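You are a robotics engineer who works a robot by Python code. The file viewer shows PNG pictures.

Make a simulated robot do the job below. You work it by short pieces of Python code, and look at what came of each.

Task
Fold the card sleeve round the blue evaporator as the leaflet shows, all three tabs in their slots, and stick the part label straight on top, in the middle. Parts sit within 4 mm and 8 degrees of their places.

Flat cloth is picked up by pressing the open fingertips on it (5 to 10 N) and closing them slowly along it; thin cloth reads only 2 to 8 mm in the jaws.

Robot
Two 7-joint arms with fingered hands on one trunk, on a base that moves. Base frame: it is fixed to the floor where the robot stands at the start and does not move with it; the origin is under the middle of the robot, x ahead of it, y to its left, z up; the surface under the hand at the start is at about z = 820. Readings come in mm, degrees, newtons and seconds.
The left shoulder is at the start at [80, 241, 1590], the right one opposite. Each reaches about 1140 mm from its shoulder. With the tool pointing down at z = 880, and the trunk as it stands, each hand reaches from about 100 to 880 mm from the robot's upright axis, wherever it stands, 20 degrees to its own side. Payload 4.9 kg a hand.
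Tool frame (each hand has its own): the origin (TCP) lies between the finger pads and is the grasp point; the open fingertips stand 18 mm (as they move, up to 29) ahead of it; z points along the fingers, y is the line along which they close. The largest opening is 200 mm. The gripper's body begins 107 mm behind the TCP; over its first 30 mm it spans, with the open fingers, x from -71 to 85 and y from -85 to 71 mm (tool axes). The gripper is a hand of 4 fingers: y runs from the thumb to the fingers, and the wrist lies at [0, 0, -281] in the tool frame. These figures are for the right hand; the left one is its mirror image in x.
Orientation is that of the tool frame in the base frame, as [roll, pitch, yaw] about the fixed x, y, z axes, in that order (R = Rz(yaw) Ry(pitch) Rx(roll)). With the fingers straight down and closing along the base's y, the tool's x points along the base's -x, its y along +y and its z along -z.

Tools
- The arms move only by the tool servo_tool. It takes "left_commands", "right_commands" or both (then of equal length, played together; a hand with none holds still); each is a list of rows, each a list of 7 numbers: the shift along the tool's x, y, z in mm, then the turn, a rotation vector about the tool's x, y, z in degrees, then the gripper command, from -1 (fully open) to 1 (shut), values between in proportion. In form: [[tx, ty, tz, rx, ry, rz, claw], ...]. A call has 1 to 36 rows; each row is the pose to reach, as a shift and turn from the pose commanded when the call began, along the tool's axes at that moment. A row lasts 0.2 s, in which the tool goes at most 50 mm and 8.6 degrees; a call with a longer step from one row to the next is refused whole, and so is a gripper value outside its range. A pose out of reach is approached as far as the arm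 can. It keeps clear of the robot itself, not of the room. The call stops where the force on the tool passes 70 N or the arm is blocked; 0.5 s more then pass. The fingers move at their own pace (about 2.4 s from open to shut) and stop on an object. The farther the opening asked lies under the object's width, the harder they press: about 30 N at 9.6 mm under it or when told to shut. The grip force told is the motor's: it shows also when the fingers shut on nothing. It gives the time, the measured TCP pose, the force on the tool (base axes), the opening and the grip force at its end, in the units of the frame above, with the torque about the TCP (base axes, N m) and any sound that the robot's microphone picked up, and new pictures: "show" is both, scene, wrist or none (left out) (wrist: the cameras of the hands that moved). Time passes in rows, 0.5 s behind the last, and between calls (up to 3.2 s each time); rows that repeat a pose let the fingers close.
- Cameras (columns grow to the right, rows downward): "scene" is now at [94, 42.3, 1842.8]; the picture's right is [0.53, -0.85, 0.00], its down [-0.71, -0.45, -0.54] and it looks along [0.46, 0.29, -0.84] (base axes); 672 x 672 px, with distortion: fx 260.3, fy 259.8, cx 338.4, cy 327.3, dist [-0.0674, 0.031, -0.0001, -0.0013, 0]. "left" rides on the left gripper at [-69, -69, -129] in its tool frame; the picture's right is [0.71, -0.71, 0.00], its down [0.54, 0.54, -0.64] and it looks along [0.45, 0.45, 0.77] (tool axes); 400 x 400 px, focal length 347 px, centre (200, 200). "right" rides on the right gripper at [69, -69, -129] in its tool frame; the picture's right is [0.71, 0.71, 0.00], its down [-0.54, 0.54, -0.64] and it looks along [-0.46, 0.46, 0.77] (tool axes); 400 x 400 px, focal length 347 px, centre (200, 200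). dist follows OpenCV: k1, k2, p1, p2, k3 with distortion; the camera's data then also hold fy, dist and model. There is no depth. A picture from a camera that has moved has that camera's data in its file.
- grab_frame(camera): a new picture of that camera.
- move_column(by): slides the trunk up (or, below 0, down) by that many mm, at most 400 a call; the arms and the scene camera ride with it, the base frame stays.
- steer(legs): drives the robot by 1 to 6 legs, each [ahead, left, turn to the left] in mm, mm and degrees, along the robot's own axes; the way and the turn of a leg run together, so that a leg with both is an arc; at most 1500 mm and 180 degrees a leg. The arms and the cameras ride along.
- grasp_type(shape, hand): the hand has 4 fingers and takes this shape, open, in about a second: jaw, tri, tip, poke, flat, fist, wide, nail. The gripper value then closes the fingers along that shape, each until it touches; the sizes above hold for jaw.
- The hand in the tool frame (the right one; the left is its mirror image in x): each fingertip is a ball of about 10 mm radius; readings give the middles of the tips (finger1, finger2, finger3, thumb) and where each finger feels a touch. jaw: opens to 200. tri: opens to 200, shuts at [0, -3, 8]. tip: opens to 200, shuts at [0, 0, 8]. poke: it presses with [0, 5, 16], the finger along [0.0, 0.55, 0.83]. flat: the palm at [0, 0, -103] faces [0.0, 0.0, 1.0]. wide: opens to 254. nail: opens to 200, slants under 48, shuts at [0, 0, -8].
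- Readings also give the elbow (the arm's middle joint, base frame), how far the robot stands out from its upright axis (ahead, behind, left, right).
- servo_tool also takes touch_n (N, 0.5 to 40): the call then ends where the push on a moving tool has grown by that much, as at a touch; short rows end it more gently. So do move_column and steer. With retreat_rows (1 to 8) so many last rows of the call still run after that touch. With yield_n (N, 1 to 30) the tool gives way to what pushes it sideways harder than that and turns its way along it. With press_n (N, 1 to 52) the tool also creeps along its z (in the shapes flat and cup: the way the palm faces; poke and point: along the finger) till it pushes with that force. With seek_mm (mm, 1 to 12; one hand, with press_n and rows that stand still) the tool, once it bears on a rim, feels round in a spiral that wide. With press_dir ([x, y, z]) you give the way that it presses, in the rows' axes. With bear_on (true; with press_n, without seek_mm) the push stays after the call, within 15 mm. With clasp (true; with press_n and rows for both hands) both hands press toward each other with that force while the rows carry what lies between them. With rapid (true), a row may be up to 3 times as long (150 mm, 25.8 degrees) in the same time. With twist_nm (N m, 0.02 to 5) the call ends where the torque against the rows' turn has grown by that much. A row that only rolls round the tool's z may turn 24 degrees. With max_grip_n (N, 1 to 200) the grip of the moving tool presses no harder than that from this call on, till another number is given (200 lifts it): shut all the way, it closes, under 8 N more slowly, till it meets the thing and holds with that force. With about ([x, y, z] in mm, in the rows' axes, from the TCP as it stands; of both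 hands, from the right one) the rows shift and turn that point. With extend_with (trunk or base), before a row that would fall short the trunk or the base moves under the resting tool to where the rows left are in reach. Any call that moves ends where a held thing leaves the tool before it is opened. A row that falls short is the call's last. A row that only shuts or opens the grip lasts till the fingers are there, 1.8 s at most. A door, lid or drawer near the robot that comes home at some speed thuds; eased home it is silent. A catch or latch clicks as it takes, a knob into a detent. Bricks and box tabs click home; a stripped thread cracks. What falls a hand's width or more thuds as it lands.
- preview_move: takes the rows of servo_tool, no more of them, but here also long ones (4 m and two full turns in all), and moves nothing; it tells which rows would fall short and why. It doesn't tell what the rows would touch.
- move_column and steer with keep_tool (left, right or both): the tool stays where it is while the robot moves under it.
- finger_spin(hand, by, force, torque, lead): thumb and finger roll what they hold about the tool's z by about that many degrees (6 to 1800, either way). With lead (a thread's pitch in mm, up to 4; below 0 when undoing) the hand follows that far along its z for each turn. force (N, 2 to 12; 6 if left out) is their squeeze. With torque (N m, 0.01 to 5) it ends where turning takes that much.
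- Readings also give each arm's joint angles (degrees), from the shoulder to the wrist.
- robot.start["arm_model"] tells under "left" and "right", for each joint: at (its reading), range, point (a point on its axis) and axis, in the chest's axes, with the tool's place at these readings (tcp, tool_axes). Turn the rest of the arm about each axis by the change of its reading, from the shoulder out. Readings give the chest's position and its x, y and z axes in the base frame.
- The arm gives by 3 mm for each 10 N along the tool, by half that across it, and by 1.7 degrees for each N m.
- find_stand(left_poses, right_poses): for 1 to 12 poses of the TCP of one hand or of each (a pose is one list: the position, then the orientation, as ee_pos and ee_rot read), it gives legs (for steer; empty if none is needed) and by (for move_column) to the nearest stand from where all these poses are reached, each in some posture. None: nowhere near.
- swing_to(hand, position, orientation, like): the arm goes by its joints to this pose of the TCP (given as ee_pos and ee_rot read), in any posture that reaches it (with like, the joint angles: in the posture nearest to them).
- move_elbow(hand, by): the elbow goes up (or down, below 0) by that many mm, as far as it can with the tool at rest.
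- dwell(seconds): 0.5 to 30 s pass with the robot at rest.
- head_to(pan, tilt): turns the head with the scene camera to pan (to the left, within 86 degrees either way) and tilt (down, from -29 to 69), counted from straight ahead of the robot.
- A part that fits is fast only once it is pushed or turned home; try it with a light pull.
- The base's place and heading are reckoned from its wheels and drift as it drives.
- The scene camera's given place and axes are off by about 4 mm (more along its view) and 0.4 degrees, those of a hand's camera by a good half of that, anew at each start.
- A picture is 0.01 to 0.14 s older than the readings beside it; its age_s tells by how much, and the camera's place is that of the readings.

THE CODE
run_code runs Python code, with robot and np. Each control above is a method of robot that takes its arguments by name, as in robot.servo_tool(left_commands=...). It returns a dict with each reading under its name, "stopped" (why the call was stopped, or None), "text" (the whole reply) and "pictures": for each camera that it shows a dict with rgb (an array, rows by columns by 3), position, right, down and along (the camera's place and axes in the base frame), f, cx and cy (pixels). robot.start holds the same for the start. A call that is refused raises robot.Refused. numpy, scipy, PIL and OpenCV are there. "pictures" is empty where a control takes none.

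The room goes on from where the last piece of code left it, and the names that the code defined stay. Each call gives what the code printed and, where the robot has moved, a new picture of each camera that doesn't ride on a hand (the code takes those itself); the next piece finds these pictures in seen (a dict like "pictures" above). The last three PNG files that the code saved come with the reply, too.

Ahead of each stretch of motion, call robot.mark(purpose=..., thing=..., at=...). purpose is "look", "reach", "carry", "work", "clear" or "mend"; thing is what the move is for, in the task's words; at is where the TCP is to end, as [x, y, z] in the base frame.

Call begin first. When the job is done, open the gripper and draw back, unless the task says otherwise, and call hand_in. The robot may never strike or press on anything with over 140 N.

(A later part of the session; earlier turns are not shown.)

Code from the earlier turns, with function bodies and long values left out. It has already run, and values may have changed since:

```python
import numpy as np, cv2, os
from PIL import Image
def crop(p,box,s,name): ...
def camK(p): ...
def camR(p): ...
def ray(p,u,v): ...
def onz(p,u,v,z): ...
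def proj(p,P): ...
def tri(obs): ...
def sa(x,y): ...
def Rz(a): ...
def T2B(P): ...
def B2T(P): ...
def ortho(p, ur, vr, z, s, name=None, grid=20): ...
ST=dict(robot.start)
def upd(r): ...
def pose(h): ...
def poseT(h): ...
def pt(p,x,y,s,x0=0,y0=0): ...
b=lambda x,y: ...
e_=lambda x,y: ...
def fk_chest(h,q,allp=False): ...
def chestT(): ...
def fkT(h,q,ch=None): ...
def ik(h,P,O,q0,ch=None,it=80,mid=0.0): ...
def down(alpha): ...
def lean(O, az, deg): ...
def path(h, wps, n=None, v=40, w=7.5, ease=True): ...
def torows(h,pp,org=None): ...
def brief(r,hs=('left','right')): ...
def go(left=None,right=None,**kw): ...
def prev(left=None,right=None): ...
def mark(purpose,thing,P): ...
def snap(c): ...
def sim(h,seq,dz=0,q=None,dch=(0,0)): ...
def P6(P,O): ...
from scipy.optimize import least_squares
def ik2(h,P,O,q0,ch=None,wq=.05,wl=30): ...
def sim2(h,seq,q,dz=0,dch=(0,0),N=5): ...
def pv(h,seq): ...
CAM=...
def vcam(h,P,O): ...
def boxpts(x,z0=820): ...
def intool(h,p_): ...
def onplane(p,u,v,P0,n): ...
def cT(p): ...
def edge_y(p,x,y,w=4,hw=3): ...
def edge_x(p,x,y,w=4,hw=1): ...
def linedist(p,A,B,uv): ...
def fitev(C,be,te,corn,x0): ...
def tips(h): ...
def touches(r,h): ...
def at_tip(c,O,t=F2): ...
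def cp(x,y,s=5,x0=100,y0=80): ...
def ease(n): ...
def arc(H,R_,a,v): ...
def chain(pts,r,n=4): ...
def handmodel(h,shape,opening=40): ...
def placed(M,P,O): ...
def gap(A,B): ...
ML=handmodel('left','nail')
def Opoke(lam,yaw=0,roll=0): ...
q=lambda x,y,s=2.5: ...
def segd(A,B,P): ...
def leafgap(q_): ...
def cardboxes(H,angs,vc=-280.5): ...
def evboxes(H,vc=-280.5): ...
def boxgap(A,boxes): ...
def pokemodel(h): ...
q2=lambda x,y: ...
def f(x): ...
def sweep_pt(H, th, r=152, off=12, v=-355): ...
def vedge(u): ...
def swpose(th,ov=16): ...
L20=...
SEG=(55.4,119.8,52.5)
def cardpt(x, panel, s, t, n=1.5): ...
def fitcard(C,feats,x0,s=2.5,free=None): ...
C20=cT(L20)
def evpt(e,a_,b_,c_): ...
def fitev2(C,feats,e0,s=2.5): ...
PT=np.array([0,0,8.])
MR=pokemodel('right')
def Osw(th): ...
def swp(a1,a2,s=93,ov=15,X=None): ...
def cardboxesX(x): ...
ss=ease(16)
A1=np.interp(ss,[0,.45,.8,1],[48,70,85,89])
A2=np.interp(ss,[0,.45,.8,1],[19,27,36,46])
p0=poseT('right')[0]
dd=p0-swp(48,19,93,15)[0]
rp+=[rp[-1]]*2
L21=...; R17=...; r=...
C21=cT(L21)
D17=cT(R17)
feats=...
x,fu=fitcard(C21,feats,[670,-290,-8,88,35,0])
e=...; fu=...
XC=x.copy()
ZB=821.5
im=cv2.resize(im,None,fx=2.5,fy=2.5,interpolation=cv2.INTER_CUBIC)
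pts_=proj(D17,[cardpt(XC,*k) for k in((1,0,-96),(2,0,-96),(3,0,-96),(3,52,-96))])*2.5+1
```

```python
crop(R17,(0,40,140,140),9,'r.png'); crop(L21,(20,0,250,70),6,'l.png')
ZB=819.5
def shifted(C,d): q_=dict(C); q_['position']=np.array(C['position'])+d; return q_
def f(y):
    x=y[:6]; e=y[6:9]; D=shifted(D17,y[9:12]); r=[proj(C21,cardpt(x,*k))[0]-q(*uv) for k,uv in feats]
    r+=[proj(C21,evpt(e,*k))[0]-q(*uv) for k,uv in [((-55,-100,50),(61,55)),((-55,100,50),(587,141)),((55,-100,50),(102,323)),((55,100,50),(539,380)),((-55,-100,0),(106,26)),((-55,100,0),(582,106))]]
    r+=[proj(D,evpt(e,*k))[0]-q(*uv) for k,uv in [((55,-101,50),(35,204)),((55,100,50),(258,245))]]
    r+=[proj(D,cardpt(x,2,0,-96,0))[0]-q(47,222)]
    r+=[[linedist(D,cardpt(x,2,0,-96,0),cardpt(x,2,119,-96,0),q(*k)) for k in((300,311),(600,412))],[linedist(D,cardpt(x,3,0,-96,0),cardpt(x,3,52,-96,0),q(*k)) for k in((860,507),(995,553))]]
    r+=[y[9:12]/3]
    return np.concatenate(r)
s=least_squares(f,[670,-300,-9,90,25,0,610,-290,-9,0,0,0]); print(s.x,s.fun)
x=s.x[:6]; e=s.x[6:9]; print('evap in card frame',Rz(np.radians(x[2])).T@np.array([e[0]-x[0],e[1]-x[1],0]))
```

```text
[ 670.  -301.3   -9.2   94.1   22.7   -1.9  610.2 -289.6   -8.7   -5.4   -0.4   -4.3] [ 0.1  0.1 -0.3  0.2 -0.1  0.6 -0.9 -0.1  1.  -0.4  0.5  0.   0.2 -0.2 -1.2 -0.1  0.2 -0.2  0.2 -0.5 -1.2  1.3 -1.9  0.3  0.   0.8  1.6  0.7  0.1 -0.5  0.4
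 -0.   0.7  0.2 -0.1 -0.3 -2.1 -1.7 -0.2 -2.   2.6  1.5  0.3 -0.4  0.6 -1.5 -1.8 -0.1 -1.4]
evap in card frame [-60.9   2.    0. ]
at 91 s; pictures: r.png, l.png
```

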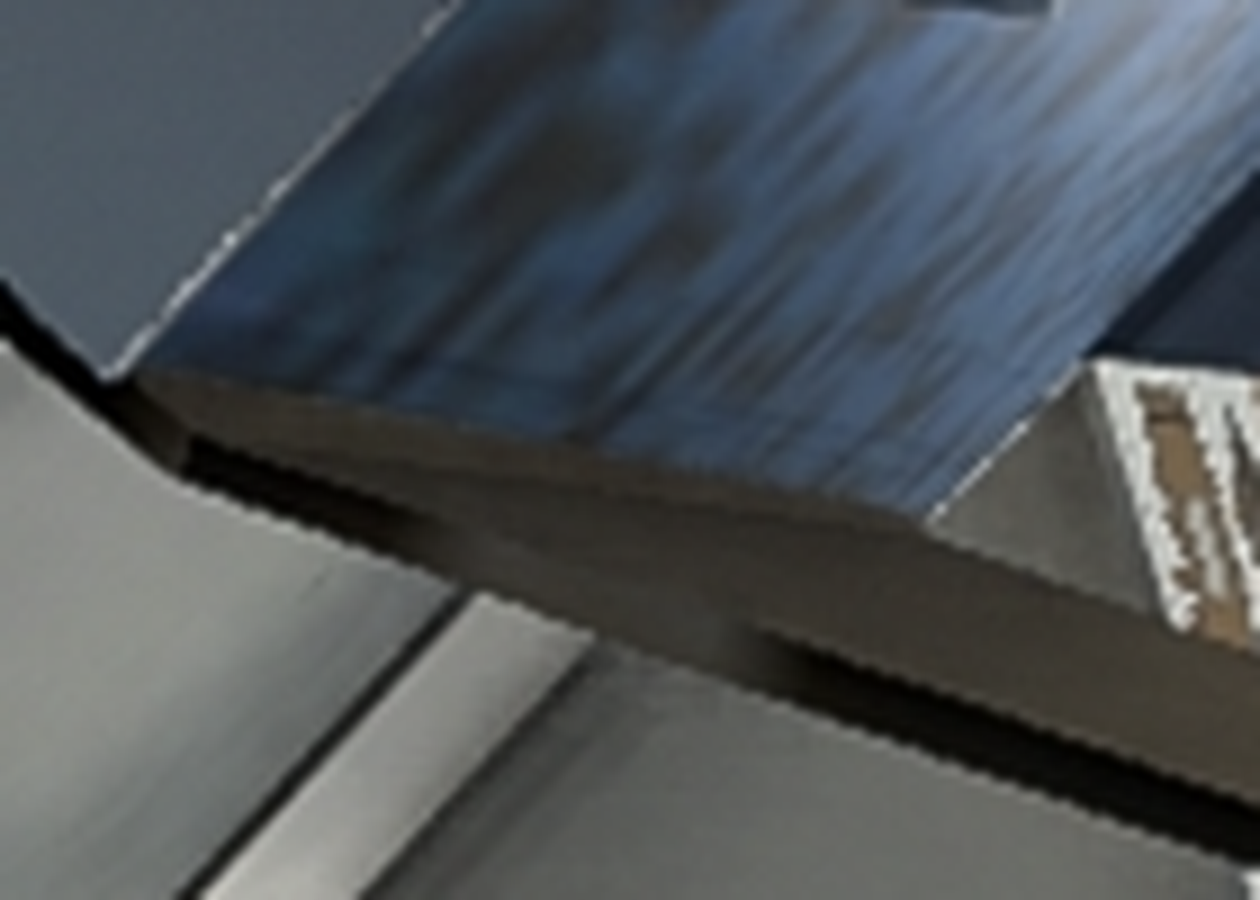

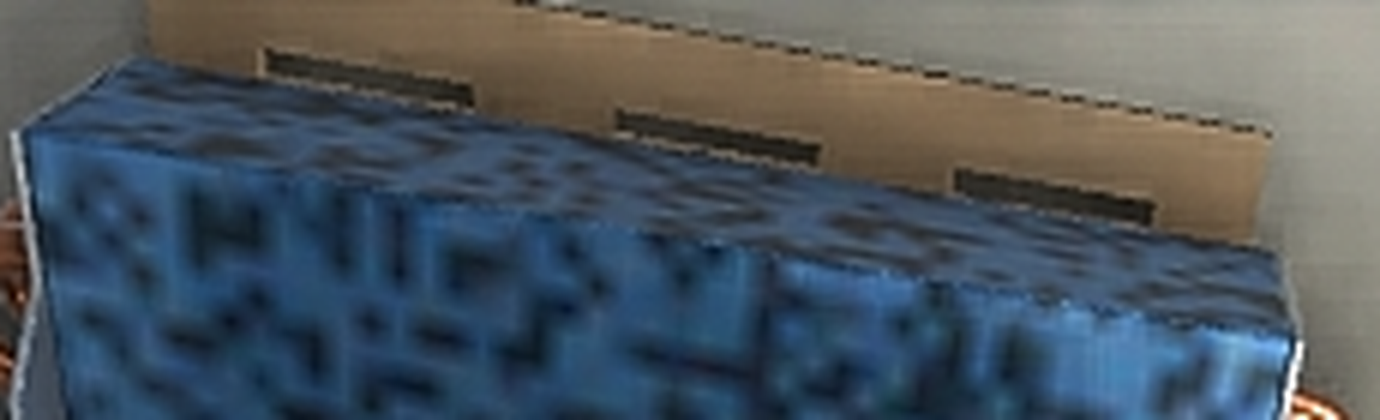

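```python
ZB=821.5; XC=np.array([673.5,-301,-9.0,94,22.7,0])
def tocard(X,P): return Rz(np.radians(X[2])).T@(np.array(P)-[X[0],X[1],ZB])
def ontop(X,P):
    c2=tocard(X,cardpt(X,2,0,0,0)); a=np.radians(X[3]+X[4]); d=tocard(X,P)-c2
    return np.array([d[0]*np.cos(a)+d[2]*np.sin(a),d[1],-d[0]*np.sin(a)+d[2]*np.cos(a)])
print('touch',ontop(XC,[627.2,-355,947.7]),'tip',ontop(XC,tips('right')[3]))
def evboxesX(X):
    Rm=Rz(np.radians(X[2])); W=lambda a_,b_,z: Rm@np.array([a_-60.5,b_+1.5,0])+[X[0],X[1],z]
    return [(W(0,0,848),Rm,np.array([55,101,25])),(W(0,-100.5,879),Rm,np.array([33,1,7])),(W(0,100.5,879),Rm,np.array([33,1,7])),(W(0,0,848),Rm,np.array([45,122,16])),(W(30,-130,859),Rm,np.array([18,28,6])),(np.array([885,-40,810]),np.eye(3),np.array([360,605,10]))]
c0=ontop(XC,tips('right')[3]); p0,o0=poseT('right')
ss=ease(15); TH2=np.interp(ss,[0,1],[116.7,173]); A1=np.interp(TH2,[116.7,140,173],[94,91.5,90]); RS=np.interp(TH2,[116.7,135,150,173],[c0[0],c0[0]-8,c0[0]-10,c0[0]-10])
rp=[]
for s_,th,a1,rs in zip(ss,TH2,A1,RS):
    xx=XC.copy(); xx[3:5]=a1,th-a1
    O=Opoke(np.interp(th,[116.7,140,160,173],[76.3,66,50,42]),np.interp(th,[116.7,173],[13.2,0]))
    c=cardpt(xx,2,rs,np.interp(th,[116.7,173],[c0[1],-66]),np.interp(th,[116.7,150],[c0[2],-11.5])); rp.append((c-O@PT,O,.6))
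    A=placed(MR,*rp[-1][:2]); g=boxgap(A,cardboxesX(xx)); print(round(th),c,g[:5].min().round(1),g[5:].min().round(1),boxgap(A,evboxesX(xx)).min().round(1),gap(A,placed(ML,*poseT('left')))[0])
prev(right=rp);
```

```text
touch [ 78.4 -60.6  -2. ] tip [ 78.3 -68.5 -12.3]
118 [ 633.4 -364.   950.8] 0.0 6.5 40.3 134.5
122 [ 630.2 -363.3  947.9] -0.1 5.9 37.7 132.3
126 [ 626.6 -362.5  944. ] -0.2 5.2 34.6 129.6
130 [ 623.4 -361.8  939.9] -0.5 4.6 31.7 127.3
134 [ 620.6 -361.2  935.6] -1.1 4.2 28.8 125.2
139 [ 617.4 -360.5  931.9] -1.6 3.9 26.5 122.7
143 [ 614.2 -359.8  928.1] -1.5 4.2 24.8 118.7
147 [ 611.3 -359.1  924. ] -1.1 4.9 22.6 113.9
151 [ 608.5 -358.5  919.9] -1.0 5.7 20.1 109.9
155 [ 605.8 -357.9  915.8] -1.0 5.8 17.8 106.5
160 [ 603.3 -357.3  911.5] -1.0 7.6 15.2 104.1
164 [ 601.2 -356.8  907. ] -1.0 8.5 12.1 103.5
168 [ 599.4 -356.3  902.4] -1.1 9.4 8.8 103.9
171 [ 598.2 -356.   898.6] -1.1 10.2 6.2 104.8
173 [ 597.6 -355.8  896.6] -1.1 10.6 4.8 105.5
15 rows: every row is in reach
right fingertips at the last pose, as now bent (base frame): [[673.0, -127.0, 929.0], [694.0, -90.0, 953.0], [735.0, -100.0, 930.0], [691.0, -85.0, 895.0]]
at 91 s; pictures: scene
```

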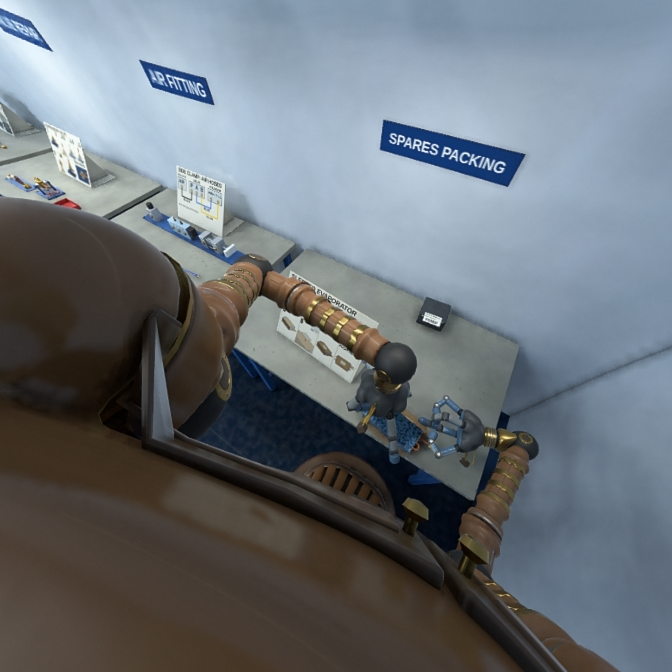

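```python
rp=[]
for s_,th,a1,rs in zip(ss,TH2,A1,RS):
    xx=XC.copy(); xx[3:5]=a1,th-a1
    O=Opoke(np.interp(th,[116.7,140,160,173],[76.3,66,50,42]),np.interp(th,[116.7,173],[13.2,0]))
    c=cardpt(xx,2,rs,np.interp(th,[116.7,173],[c0[1],-62]),np.interp(th,[116.7,150],[c0[2],-11.8])); rp.append((c-O@PT,O,.6))
rp+=[rp[-1]]*2
mark('work','card sleeve',rp[-1][0])
r=go(right=rp,show='wrist',touch_n=7); print(touches(r,'right'),tips('right')[3],ST['right_fingertips'],B2T(r.get('right_mean force',[0,0,0])))
L22=snap('left'); R18=r['pictures']['right']
crop(L22,(0,0,400,400),2.5,'l.png'); crop(R18,(0,0,400,400),2.5,'r.png')
```

```text
t 95.3 stopped: None {}
  right P [ 597.8 -358.6  902.6] z [0.001, 0.673, -0.74] y [-0.004, 0.74, 0.673] F [-0.1  0.4  1.4] M [-0.01, 0.01, -0.04] open 0.1 grip 0.0 q [-10.0, -20.6, 9.4, 109.7, 45.5, -88.3, -89.7]
   > right_touch: [-, -, -, [5.9, -3.2, 19.8]]
   > right joints allow a turn about the tool's z of: [150.0, -90.0]
[None, None, None, (array([ 5.9, -3.2, 19.8]), array([ 591.9, -347.7,  885.8]))] [ 597.9 -354.   895.7] [[33.9, 0.2, -37.8], [-0.4, 34.0, -39.2], [-34.4, 0.2, -38.5], [-0.1, -1.2, 8.2]] [ 0.1 -0.2  1.9]
at 95 s; pictures: scene, l.png, r.png
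```

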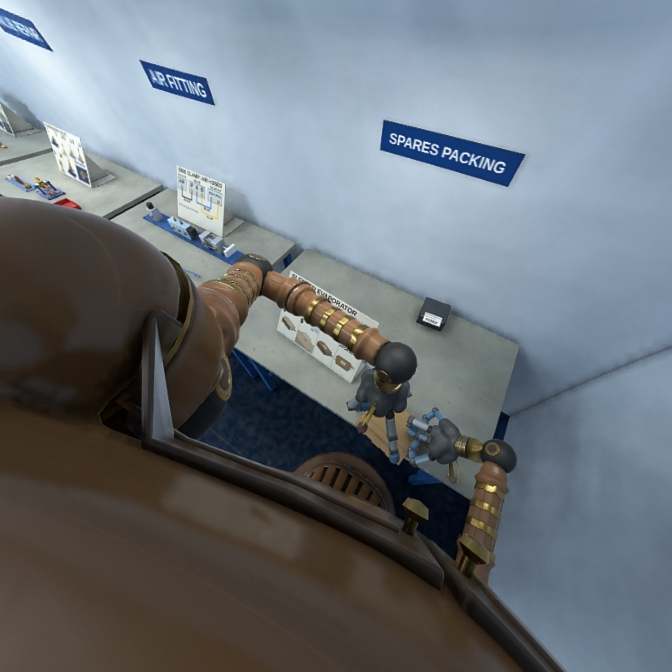

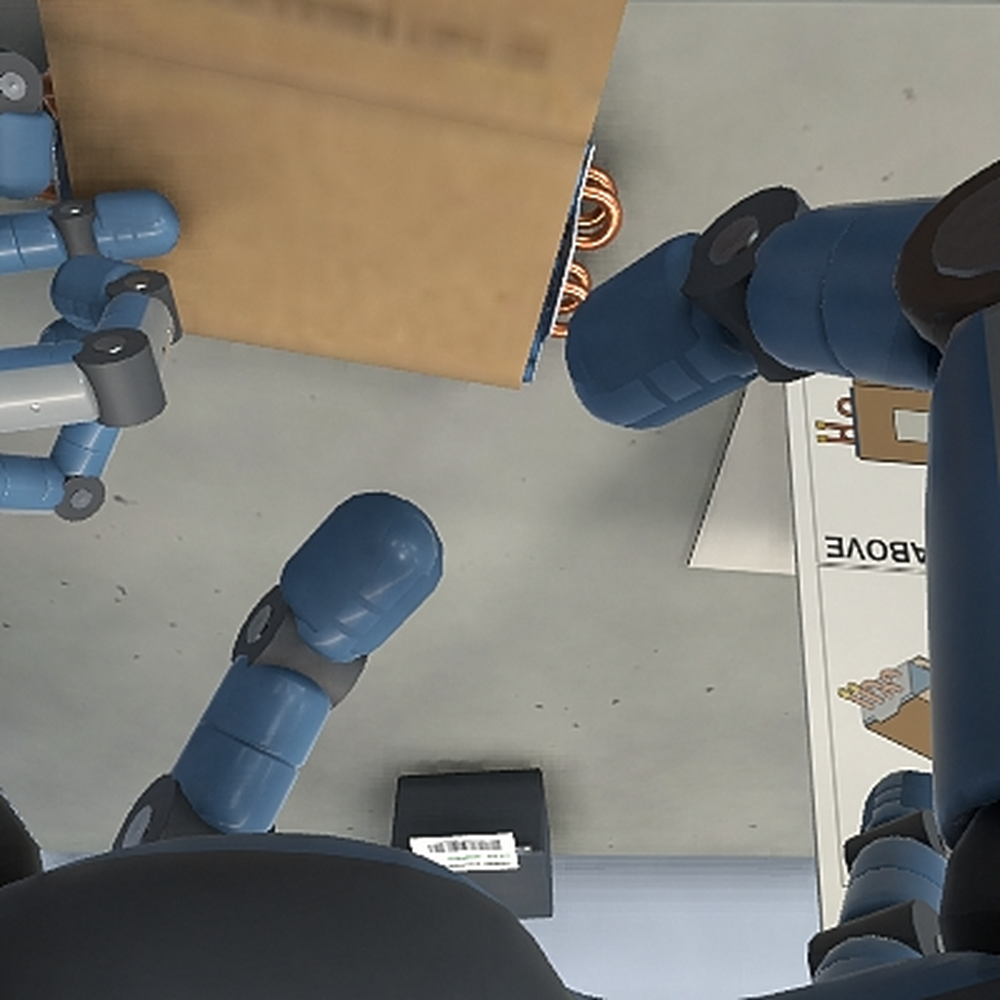

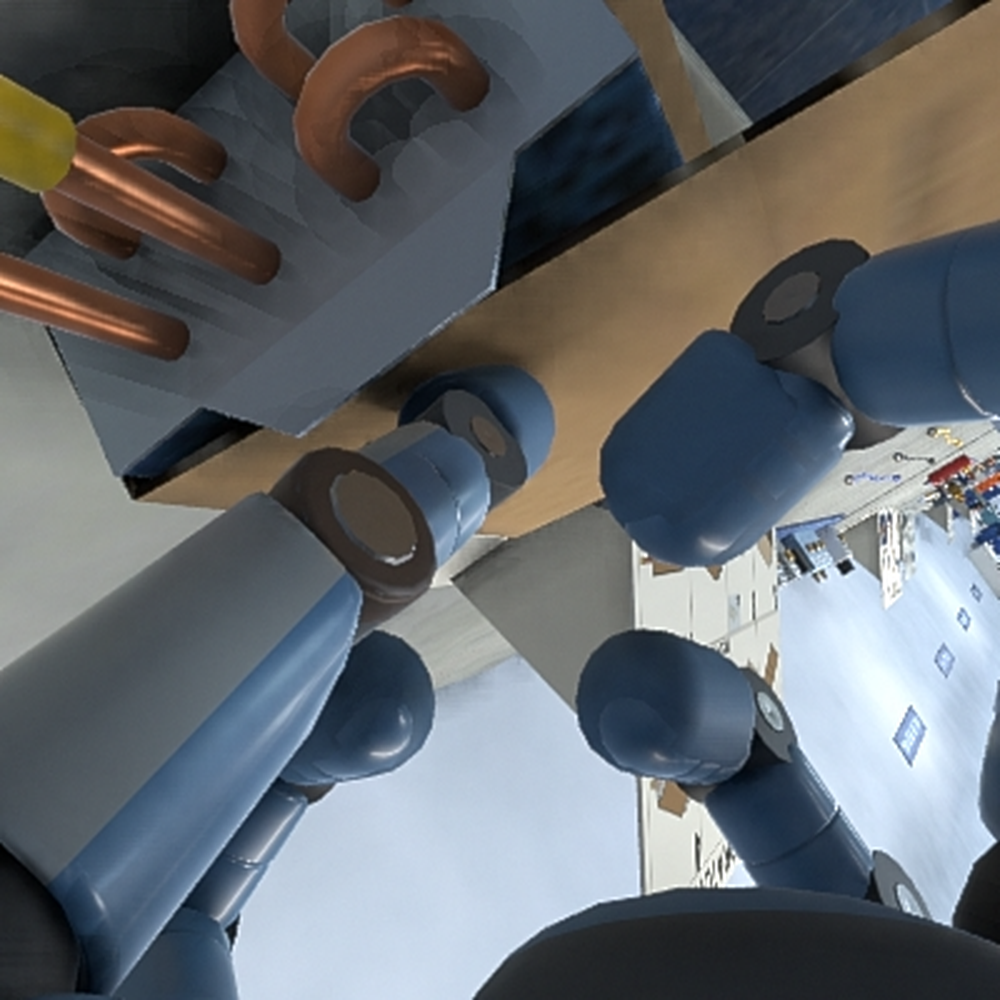

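```python
C22=cT(L22); ZB=819.5
x,fu=fitcard(C22,[((2,0,96,-1.5),(521,389)),((3,0,96,-1.5),(588,148)),((3,0,-96,-1.5),(48,38))],[670,-301,-9,90,83,0],free=[0,1,2,4]); print(x,fu); ZB=821.5
MLp=pokemodel('left')
def Ofl(ln): return lean(down(90+XC[2]),XC[2],ln)
def flap_pose(a3,a2=91,s=38,t=-38,ln=None,dz=0,n=-11.5):
    xx=XC.copy(); xx[3:6]=90,a2,a3; O=Ofl(np.interp(a3,[0,45,80],[5,15,26]) if ln is None else ln)
    return cardpt(xx,3,s,t,n)+[0,0,dz]-O@PT,O,.6
B=placed(MR,*poseT('right'))
for a3,a2,dz in((0,83,15),(0,83,0),(8,91,0),(30,91,0),(50,91,0),(70,90,0),(80,88,0),(90,88,0),(90,91,0)):
    P,O,_=flap_pose(a3,a2,dz=dz); A=placed(MLp,P,O); xx=XC.copy(); xx[3:6]=90,a2,a3; g=boxgap(A,cardboxesX(xx))
    print(a3,P,gap(A,B)[0],g[:2].min().round(1),g[2:].min().round(1),boxgap(A,evboxesX(xx)).min().round(1))
P1=flap_pose(0,83,dz=16)
lp=path('left',[([530,-255,1030],lean(down(60),-9,3),.6),P1],v=35)
print(min(gap(placed(MLp,P,O),B)[0] for P,O,_ in lp))
r=prev(left=lp+[flap_pose(a) for a in(10,30,50,70,90)])
```

```text
[ 664.4 -301.8  -10.9   90.    82.9    0. ] [ 0.3  1.1  0.3 -0.3 -0.5 -0.1]
0 [ 513.6 -314.1  930.5] -22.1 14.1 27.8 53.3
0 [ 513.6 -314.1  915.5] -20.1 -0.8 13.0 42.5
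8 [ 509.5 -313.5  888.2] -10.4 -0.7 16.0 34.5
30 [ 509.6 -313.5  872.9] -1.3 -0.4 18.3 30.4
50 [ 514.5 -314.3  860.2] 2.0 -0.2 17.9 21.4
70 [ 522.7 -315.6  852.5] 5.4 -0.1 10.9 14.2
80 [ 526.9 -316.3  853.5] 2.1 0.0 8.8 13.5
90 [ 533.2 -317.2  850.7] 1.9 0.1 4.4 7.2
90 [ 535.1 -317.6  843.8] 6.3 0.2 3.6 5.3
-22.1
13 rows: every row is in reach
left fingertips at the last pose, as now bent (base frame): [[651.0, -215.0, 856.0], [642.0, -67.0, 865.0], [577.0, 67.0, 856.0], [590.0, -80.0, 839.0]]
at 95 s; pictures: scene
```

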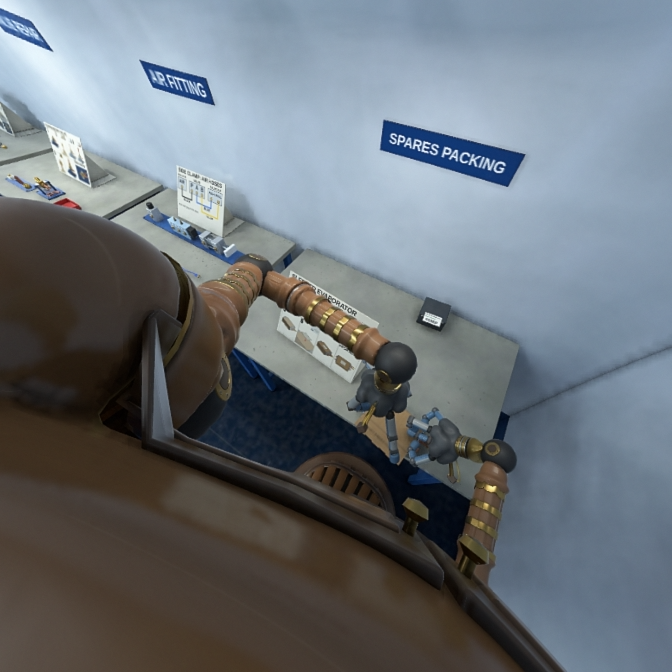

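```python
XC=np.array([669.5,-302,-10.7,90,83,0])
def rear_pose(t=-18,up=0,s=3,ang=20):
    xx=XC.copy(); xx[3:6]=90,90,0; O=Opoke(36,XC[2]+12); a=np.radians(ang)
    c=cardpt(xx,2,-1.5+0*s,t,-1.5)+Rz(np.radians(XC[2]))@np.array([10*np.sin(a),0,10*np.cos(a)+up])
    return c-O@PT,O,.6
B=placed(MR,*poseT('right')); B2=placed(MR,*rear_pose()[:2]); xx=XC.copy(); xx[3:6]=90,90,0
print(rear_pose()[0],boxgap(B2,cardboxesX(xx))[:8].round(1),boxgap(B2,evboxesX(xx)).min())
TL=14
for a3,a2,dz in((0,83,15),(0,83,0),(8,91,0),(30,91,0),(50,91,0),(70,90,0),(80,88,0),(90,88,0),(90,91,0)):
    P,O,_=flap_pose(a3,a2,dz=dz,t=TL,ln=np.interp(a3,[0,45,80],[14,18,27])); A=placed(MLp,P,O)
    print(a3,P,gap(A,B)[0],gap(A,B2)[0])
P1=flap_pose(0,83,dz=16,t=TL,ln=14)
lp=path('left',[([525,-240,1020],lean(down(65),-10,8),.6),P1],v=35)
g=min(gap(placed(MLp,P,O),B)[0] for P,O,_ in lp); print(g)
r=prev(left=lp+[flap_pose(a,t=TL,ln=np.interp(a,[0,45,80],[14,18,27])) for a in(10,30,50,70,90)])
if 'every row' in r['text'] and g>12:
    mark('reach','card sleeve',P1[0])
    r=upd(robot.grasp_type(shape='poke',hand='left'))
    lp=path('left',[([525,-240,1020],lean(down(65),-10,8),.6),P1],v=35)
    r=go(left=lp,show='wrist'); print(ST['left_fingertips'],tips('left')[3]); brief(r,['right'])
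    L23=r['pictures']['left']; R19=snap('right')
    crop(L23,(0,0,400,400),2.5,'l.png'); crop(R19,(0,0,400,400),2.5,'r.png')
```

```text
[ 671.1 -325.3  894.3] [-0.3  3.7  7.8 11.8  8.6 14.5 20.5 26.5] 7.242992558861285
0 [ 517.7 -259.1  930.3] 29.4 53.9
0 [ 517.7 -259.1  915.3] 31.2 52.8
8 [ 513.8 -258.3  888. ] 29.4 59.4
30 [ 514.3 -258.4  872.8] 32.3 58.3
50 [ 519.5 -259.4  860.1] 34.4 54.8
70 [ 527.7 -261.   852.4] 35.9 54.0
80 [ 532.1 -261.8  853.4] 34.4 54.9
90 [ 538.3 -263.   850.6] 31.5 51.4
90 [ 540.2 -263.3  843.7] 34.0 48.9
29.4
13 rows: left hand would fall short: row 12, 13 (row 12: joint 3 at its end (1 is at the shoulder); short by 11.0 mm and 4.0 degrees; another posture of the arm reaches the last pose; with extend_with the robot looks for a place from which the rows are in reach)
left fingertips at the last pose, as now bent (base frame): [[630.0, -164.0, 856.0], [625.0, -16.0, 865.0], [564.0, 120.0, 856.0], [573.0, -28.0, 838.0]]
at 95 s; pictures: scene
```

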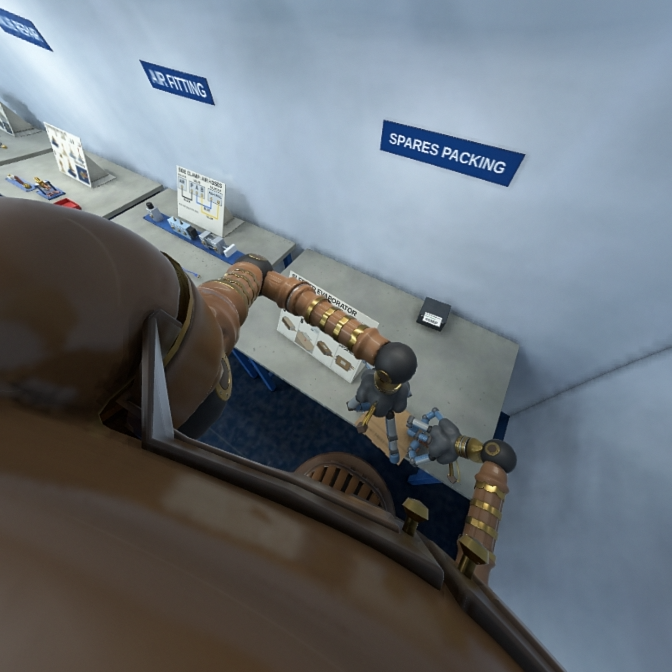

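```python
def flap_pose(a3,a2=91,s=38,t=10,ln=None,dz=0,n=-11.5,az=0):
    xx=XC.copy(); xx[3:6]=90,a2,a3; ln=np.interp(a3,[0,45,80],[12,17,25]) if ln is None else ln; O=lean(down(90+az),az,ln)
    return cardpt(xx,3,s,t,n)+[0,0,dz]-O@PT,O,.6
for az,t in((-10.7,8),(0,10),(8,12),(15,12)):
    P1=flap_pose(0,83,dz=16,t=t,az=az); lp=path('left',[([525,-240,1020],lean(down(65),-10,8),.6),P1],v=35)
    seq=[flap_pose(a,t=t,az=az) for a in(10,30,50,70,90)]; seq.append((seq[-1][0]+[-8,8,-8],seq[-1][1],.6))
    xx=XC.copy(); xx[3:6]=90,91,90
    print(az,t,min(gap(placed(MLp,P,O),B)[0] for P,O,_ in lp+seq[:3]),boxgap(placed(MLp,*seq[-2][:2]),cardboxesX(xx))[4:].min().round(1),robot.preview_move(left_commands=torows('left',lp+seq))['text'].split('\n')[0])
```

```text
-10.7 8 22.8 3.4 left hand would fall short: row 14 (row 14: joint 3 at its end (1 is at the shoulder); short by 15.0 mm and 0.0 degrees; another posture of the arm reaches the last pose; with extend_with the robot looks for a place from which the rows are in reach)
0 10 14.0 1.8 every row is in reach
8 12 9.1 -6.9 every row is in reach
15 12 3.7 -14.4 every row is in reach
at 95 s; pictures: scene
```

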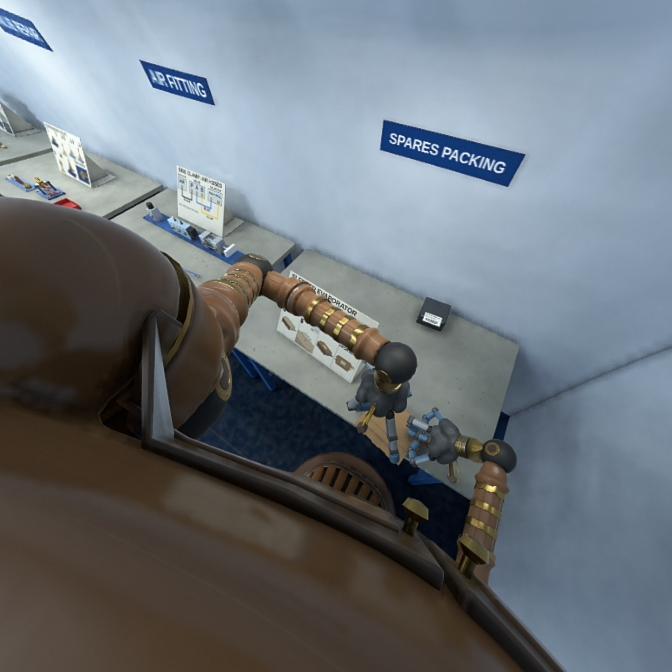

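```python
def flap_pose(a3,a2=91,s=36,t=10,ln=None,dz=0,n=-11.5,a1=90):
    xx=XC.copy(); xx[3:6]=a1,a2,a3; ln=np.interp(a3,[0,45,80],[12,18,27]) if ln is None else ln; az=XC[2]+2
    O=lean(lean(down(90+az),az,ln),90+az,np.interp(a3,[0,45],[0,5]))
    return cardpt(xx,3,s,t,n)+[0,0,dz]-O@PT,O,.6
P1=flap_pose(0,83,dz=16); lp=path('left',[([525,-240,1020],lean(down(65),-10,8),.6),P1],v=35)
seq=[flap_pose(a) for a in(10,30,50,70,90)]; seq.append((seq[-1][0]+[-6,6,-6],seq[-1][1],.6))
xx=XC.copy(); xx[3:6]=90,91,90; g=min(gap(placed(MLp,P,O),B)[0] for P,O,_ in lp+seq[:3])
print(g,boxgap(placed(MLp,*seq[-2][:2]),cardboxesX(xx))[4:].min().round(1),gap(placed(MLp,*seq[-2][:2]),B2)[0])
r=prev(left=lp+seq)
if 'every row' in r['text'] and g>12:
    mark('reach','card sleeve',P1[0])
    r=upd(robot.grasp_type(shape='poke',hand='left'))
    lp=path('left',[([525,-240,1020],lean(down(65),-10,8),.6),P1],v=35)
    r=go(left=lp,show='wrist'); print(ST['left_fingertips'],tips('left')[3]); brief(r,['right'])
    L23=r['pictures']['left']; R19=snap('right')
    crop(L23,(0,0,400,400),2.5,'l.png'); crop(R19,(0,0,400,400),2.5,'r.png')
```

```text
21.2 5.6 39.7
14 rows: every row is in reach
left fingertips at the last pose, as now bent (base frame): [[628.0, -165.0, 839.0], [618.0, -19.0, 861.0], [552.0, 116.0, 865.0], [566.0, -30.0, 834.0]]
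t 99.0 stopped: None {}
  left P [ 521.8 -261.9  933.4] z [0.202, -0.034, -0.979] y [0.967, -0.153, 0.204] F [-0.5 -0.1 -0.2] M [0.01, 0.02, 0.01] open 0.0 grip 0.2 q [50.8, 43.3, -139.4, 125.8, 14.7, -89.7, 88.0]
   > right_touch: [-, -, -, [6.7, -0.9, 19.0]]
   > left joints allow a turn about the tool's z of: [310.0, -100.0]
[[-34.2, 0.6, -38.9], [0.5, 34.0, -38.4], [34.2, 0.2, -38.5], [0.4, 0.0, 7.4]] [ 523.4 -261.7  926.2]
t 99.0 stopped: None {}
  right P [ 598.  -358.9  902.5] z [0.003, 0.67, -0.742] y [-0.005, 0.742, 0.67] F [ 0.  -1.2  1.3] M [0.01, -0.03, -0.02] open 0.1 grip 0.1 q [-10.0, -20.5, 9.4, 109.6, 45.5, -88.3, -89.7]
   > right_touch: [-, -, -, [6.7, -0.9, 19.0]]
   > left joints allow a turn about the tool's z of: [310.0, -100.0]
at 99 s; pictures: scene, l.png, r.png
```

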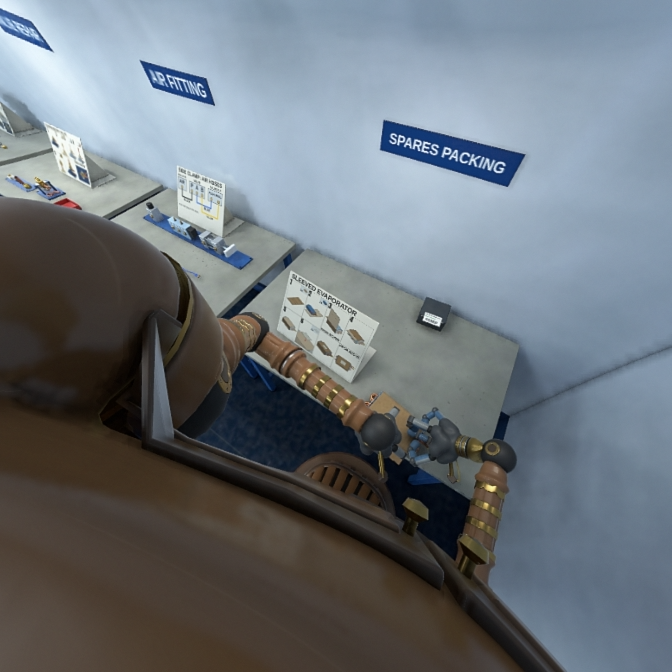

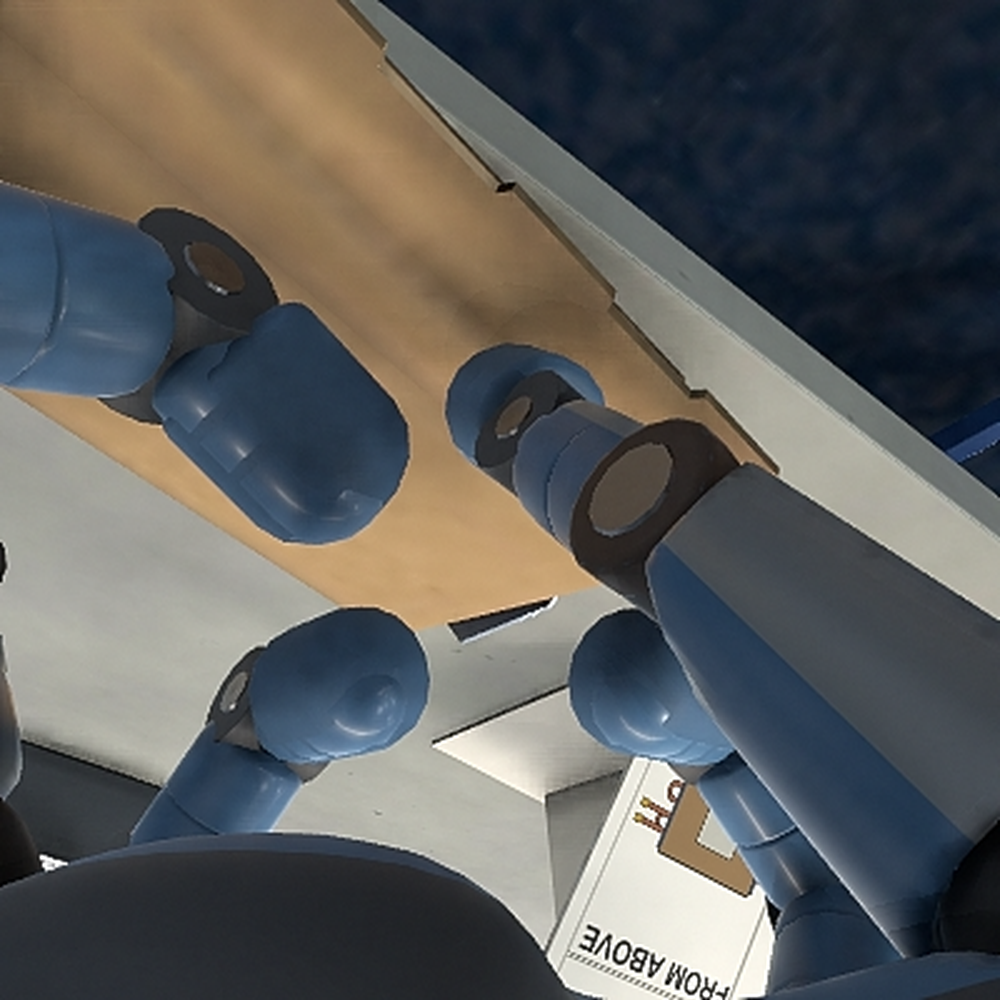

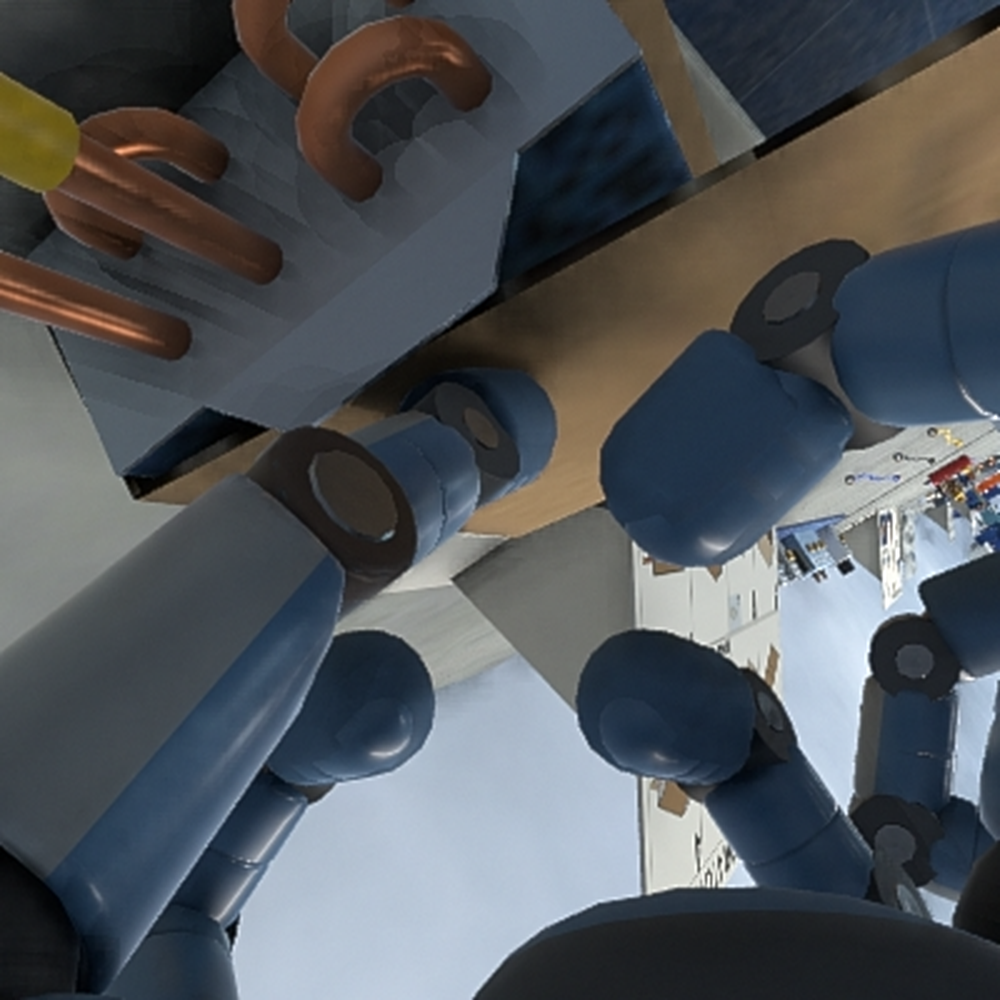

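```python
LOFF=np.array([2.0,3.0,-2.0])
def cTL(p_):
    C=cT(p_); A=CAM['left'][1]; A=A/np.linalg.norm(A,axis=1)[:,None]
    C['position']=C['position']+camR(C)@(A@LOFF); return C
C23=cTL(L23); ZB=821.5
feats=[((3,52.5,96,1.5),(779,470)),((3,52.5,76.5,1.5),(706,391)),((3,55.2,75,-1.5),(689,398)),((3,55.2,45,-1.5),(609,310)),((3,55.2,15,-1.5),(500,191)),((3,52.5,16.5,1.5),(515,184)),((3,55.2,-15,-1.5),(377,65)),((3,52.5,-16.5,-1.5),(381,49))]
def f(y):
    x=np.array([y[0],y[1],y[2],90,y[3],y[4]]); r_=[proj(C23,cardpt(x,*k))[0]-q(*uv) for k,uv in feats]
    r_.append([linedist(C23,cardpt(x,2,0,-96,-1.5),cardpt(x,2,0,96,-1.5),q(*k)) for k in((10,391),(150,487),(330,609))])
    r_.append([linedist(C23,cardpt(x,2,0,96,-1.5),cardpt(x,2,119,96,-1.5),q(*k)) for k in((420,630),(590,588))]); r_.append([y[4]*.5])
    return np.concatenate(r_)
s=least_squares(f,[669,-302,-10.7,83,0]); print(s.x,s.fun)
x=np.array([*s.x[:3],90,*s.x[3:]]); print('crease3',cardpt(x,3,0,10,0),'was',cardpt(XC,3,0,10,0),'tip on top frame',ontop(x,tips('left')[3]))
```

```text
[ 659.9 -326.8   -9.3   72.7   25.2] [-8.8 -7.1 -0.5  3.6  9.6 -0.3  4.7 -2.5  4.7  1.1 -3.   7.5  1.8 -1.2 -7.   7.3 -0.5  2.4  5.7 15.   7.9 12.6]
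crease3 [ 548.6 -298.5  912.4] was [ 554.5 -270.1  891.5] tip on top frame [153.2  42.3  -4. ]
at 99 s; pictures: none, as the robot has not moved
```

```python
feats=[((3,55.2,75,1.5),(780,470)),((3,55.2,45,1.5),(707,391)),((3,52.5,43.5,-1.5),(688,398)),((3,52.5,16.5,-1.5),(608,311)),((3,55.2,15,1.5),(616,293)),((3,55.2,-15,1.5),(517,183)),((3,52.5,-16.5,-1.5),(497,191)),((3,52.5,-43.5,-1.5),(375,66)),((3,55.2,-45,1.5),(388,46))]
s=least_squares(f,[669,-302,-10.7,83,0]); print(s.x,s.fun)
x=np.array([*s.x[:3],90,*s.x[3:]]); print('crease3',cardpt(x,3,0,10,0),'was',cardpt(XC,3,0,10,0),'tip on top frame',ontop(x,tips('left')[3]))
```

```text
[ 666.7 -304.7  -11.3   80.8   -0.2] [-0.1  0.3 -0.8 -0.8  0.1  0.5  0.3  1.3  0.7  0.1 -1.2 -1.3 -1.5  0.   1.8  1.4  0.3 -1.3 -1.5  0.3  2.   0.2 -0.1 -0.1]
crease3 [ 552.8 -271.7  896.1] was [ 554.5 -270.1  891.5] tip on top frame [155.   14.  -24.8]
at 99 s; pictures: none, as the robot has not moved
```

```python
XC=np.array([666.7,-304.7,-11.3,90,81,0]); print('crease2 right corner by right cam',onz(cT(R19),*q(133,492),877.5),cardpt(XC,2,0,-96,0))
seq=[flap_pose(0,81,dz=9,t=12),flap_pose(0,81,dz=2,t=12),flap_pose(1,83,t=12),flap_pose(3,86,t=12),flap_pose(5,89,t=12),flap_pose(9,91,t=12)]+[flap_pose(a,t=12) for a in(16,23,30,36,40,42)]
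p,o=poseT('right'); Rp=rear_pose(up=9)
rp=[(p,o,.6)]*4+path('right',[(p+[22,8,5],None,.6),Rp],n=9)
lp=seq+[seq[-1]]*(len(rp)-len(seq))
print(min(gap(placed(MLp,*a_[:2]),placed(MR,*b_[:2]))[0] for a_,b_ in zip(lp,rp)))
xx=XC.copy(); xx[3:6]=90,91,30; print([boxgap(placed(MR,*b_[:2]),cardboxesX(xx)+evboxesX(xx)).min().round(1) for b_ in rp])
r=prev(left=lp,right=rp)
if 'every row' in r['text']:
    mark('work','card sleeve',lp[-1][0])
    r=go(left=lp,right=rp,show='wrist'); print(touches(r,'left'),tips('left')[3],ST['left_fingertips'][3],tips('right')[3])
    L24=r['pictures']['left']; R20=r['pictures']['right']
    crop(L24,(0,0,400,400),2.5,'l.png'); crop(R20,(0,0,400,400),2.5,'r.png')
```

```text
crease2 right corner by right cam [ 648.1 -397.2  877.5] [ 647.9 -398.8  876.9]
23.8
[np.float64(6.4), np.float64(6.4), np.float64(6.4), np.float64(6.4), np.float64(8.5), np.float64(11.4), np.float64(12.8), np.float64(12.5), np.float64(12.1), np.float64(11.2), np.float64(9.9), np.float64(8.4), np.float64(8.1)]
13 rows: every row is in reach
left fingertips at the last pose, as now bent (base frame): [[575.0, -71.0, 899.0], [599.0, -31.0, 911.0], [558.0, -6.0, 904.0], [580.0, -31.0, 857.0]]
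right fingertips at the last pose, as now bent (base frame): [[722.0, -63.0, 933.0], [742.0, -25.0, 954.0], [784.0, -36.0, 934.0], [742.0, -25.0, 896.0]]
t 102.9 stopped: None {}
  left P [ 514.4 -263.1  866.3] z [0.309, 0.029, -0.951] y [0.938, -0.177, 0.3] F [-1.7 -0.6  2. ] M [-0.02, 0.04, 0.01] open 0.0 grip 0.2 q [47.5, 39.0, -144.9, 116.0, 3.8, -88.3, 92.2]
  right P [ 666.9 -328.5  901.9] z [-0.009, 0.588, -0.809] y [-0.006, 0.809, 0.588] F [ 0.6 -0.3 -1.2] M [0.0, 0.0, 0.03] open 0.1 grip 0.1 q [-12.9, -11.0, 6.7, 104.7, 37.1, -89.6, -82.6]
   > left_touch: [-, -, -, [-5.6, -4.2, 19.4]]
   > left joints allow a turn about the tool's z of: [300.0, -80.0]
   > right joints allow a turn about the tool's z of: [260.0, -90.0]
[None, None, None, (array([-5.6, -4.2, 19.4]), array([ 515.6, -267.3,  846.1]))] [ 515.4 -262.2  856.8] [0.2, -2.1, 9.3] [ 666.3 -323.6  895.8]
at 103 s; pictures: scene, l.png, r.png
```

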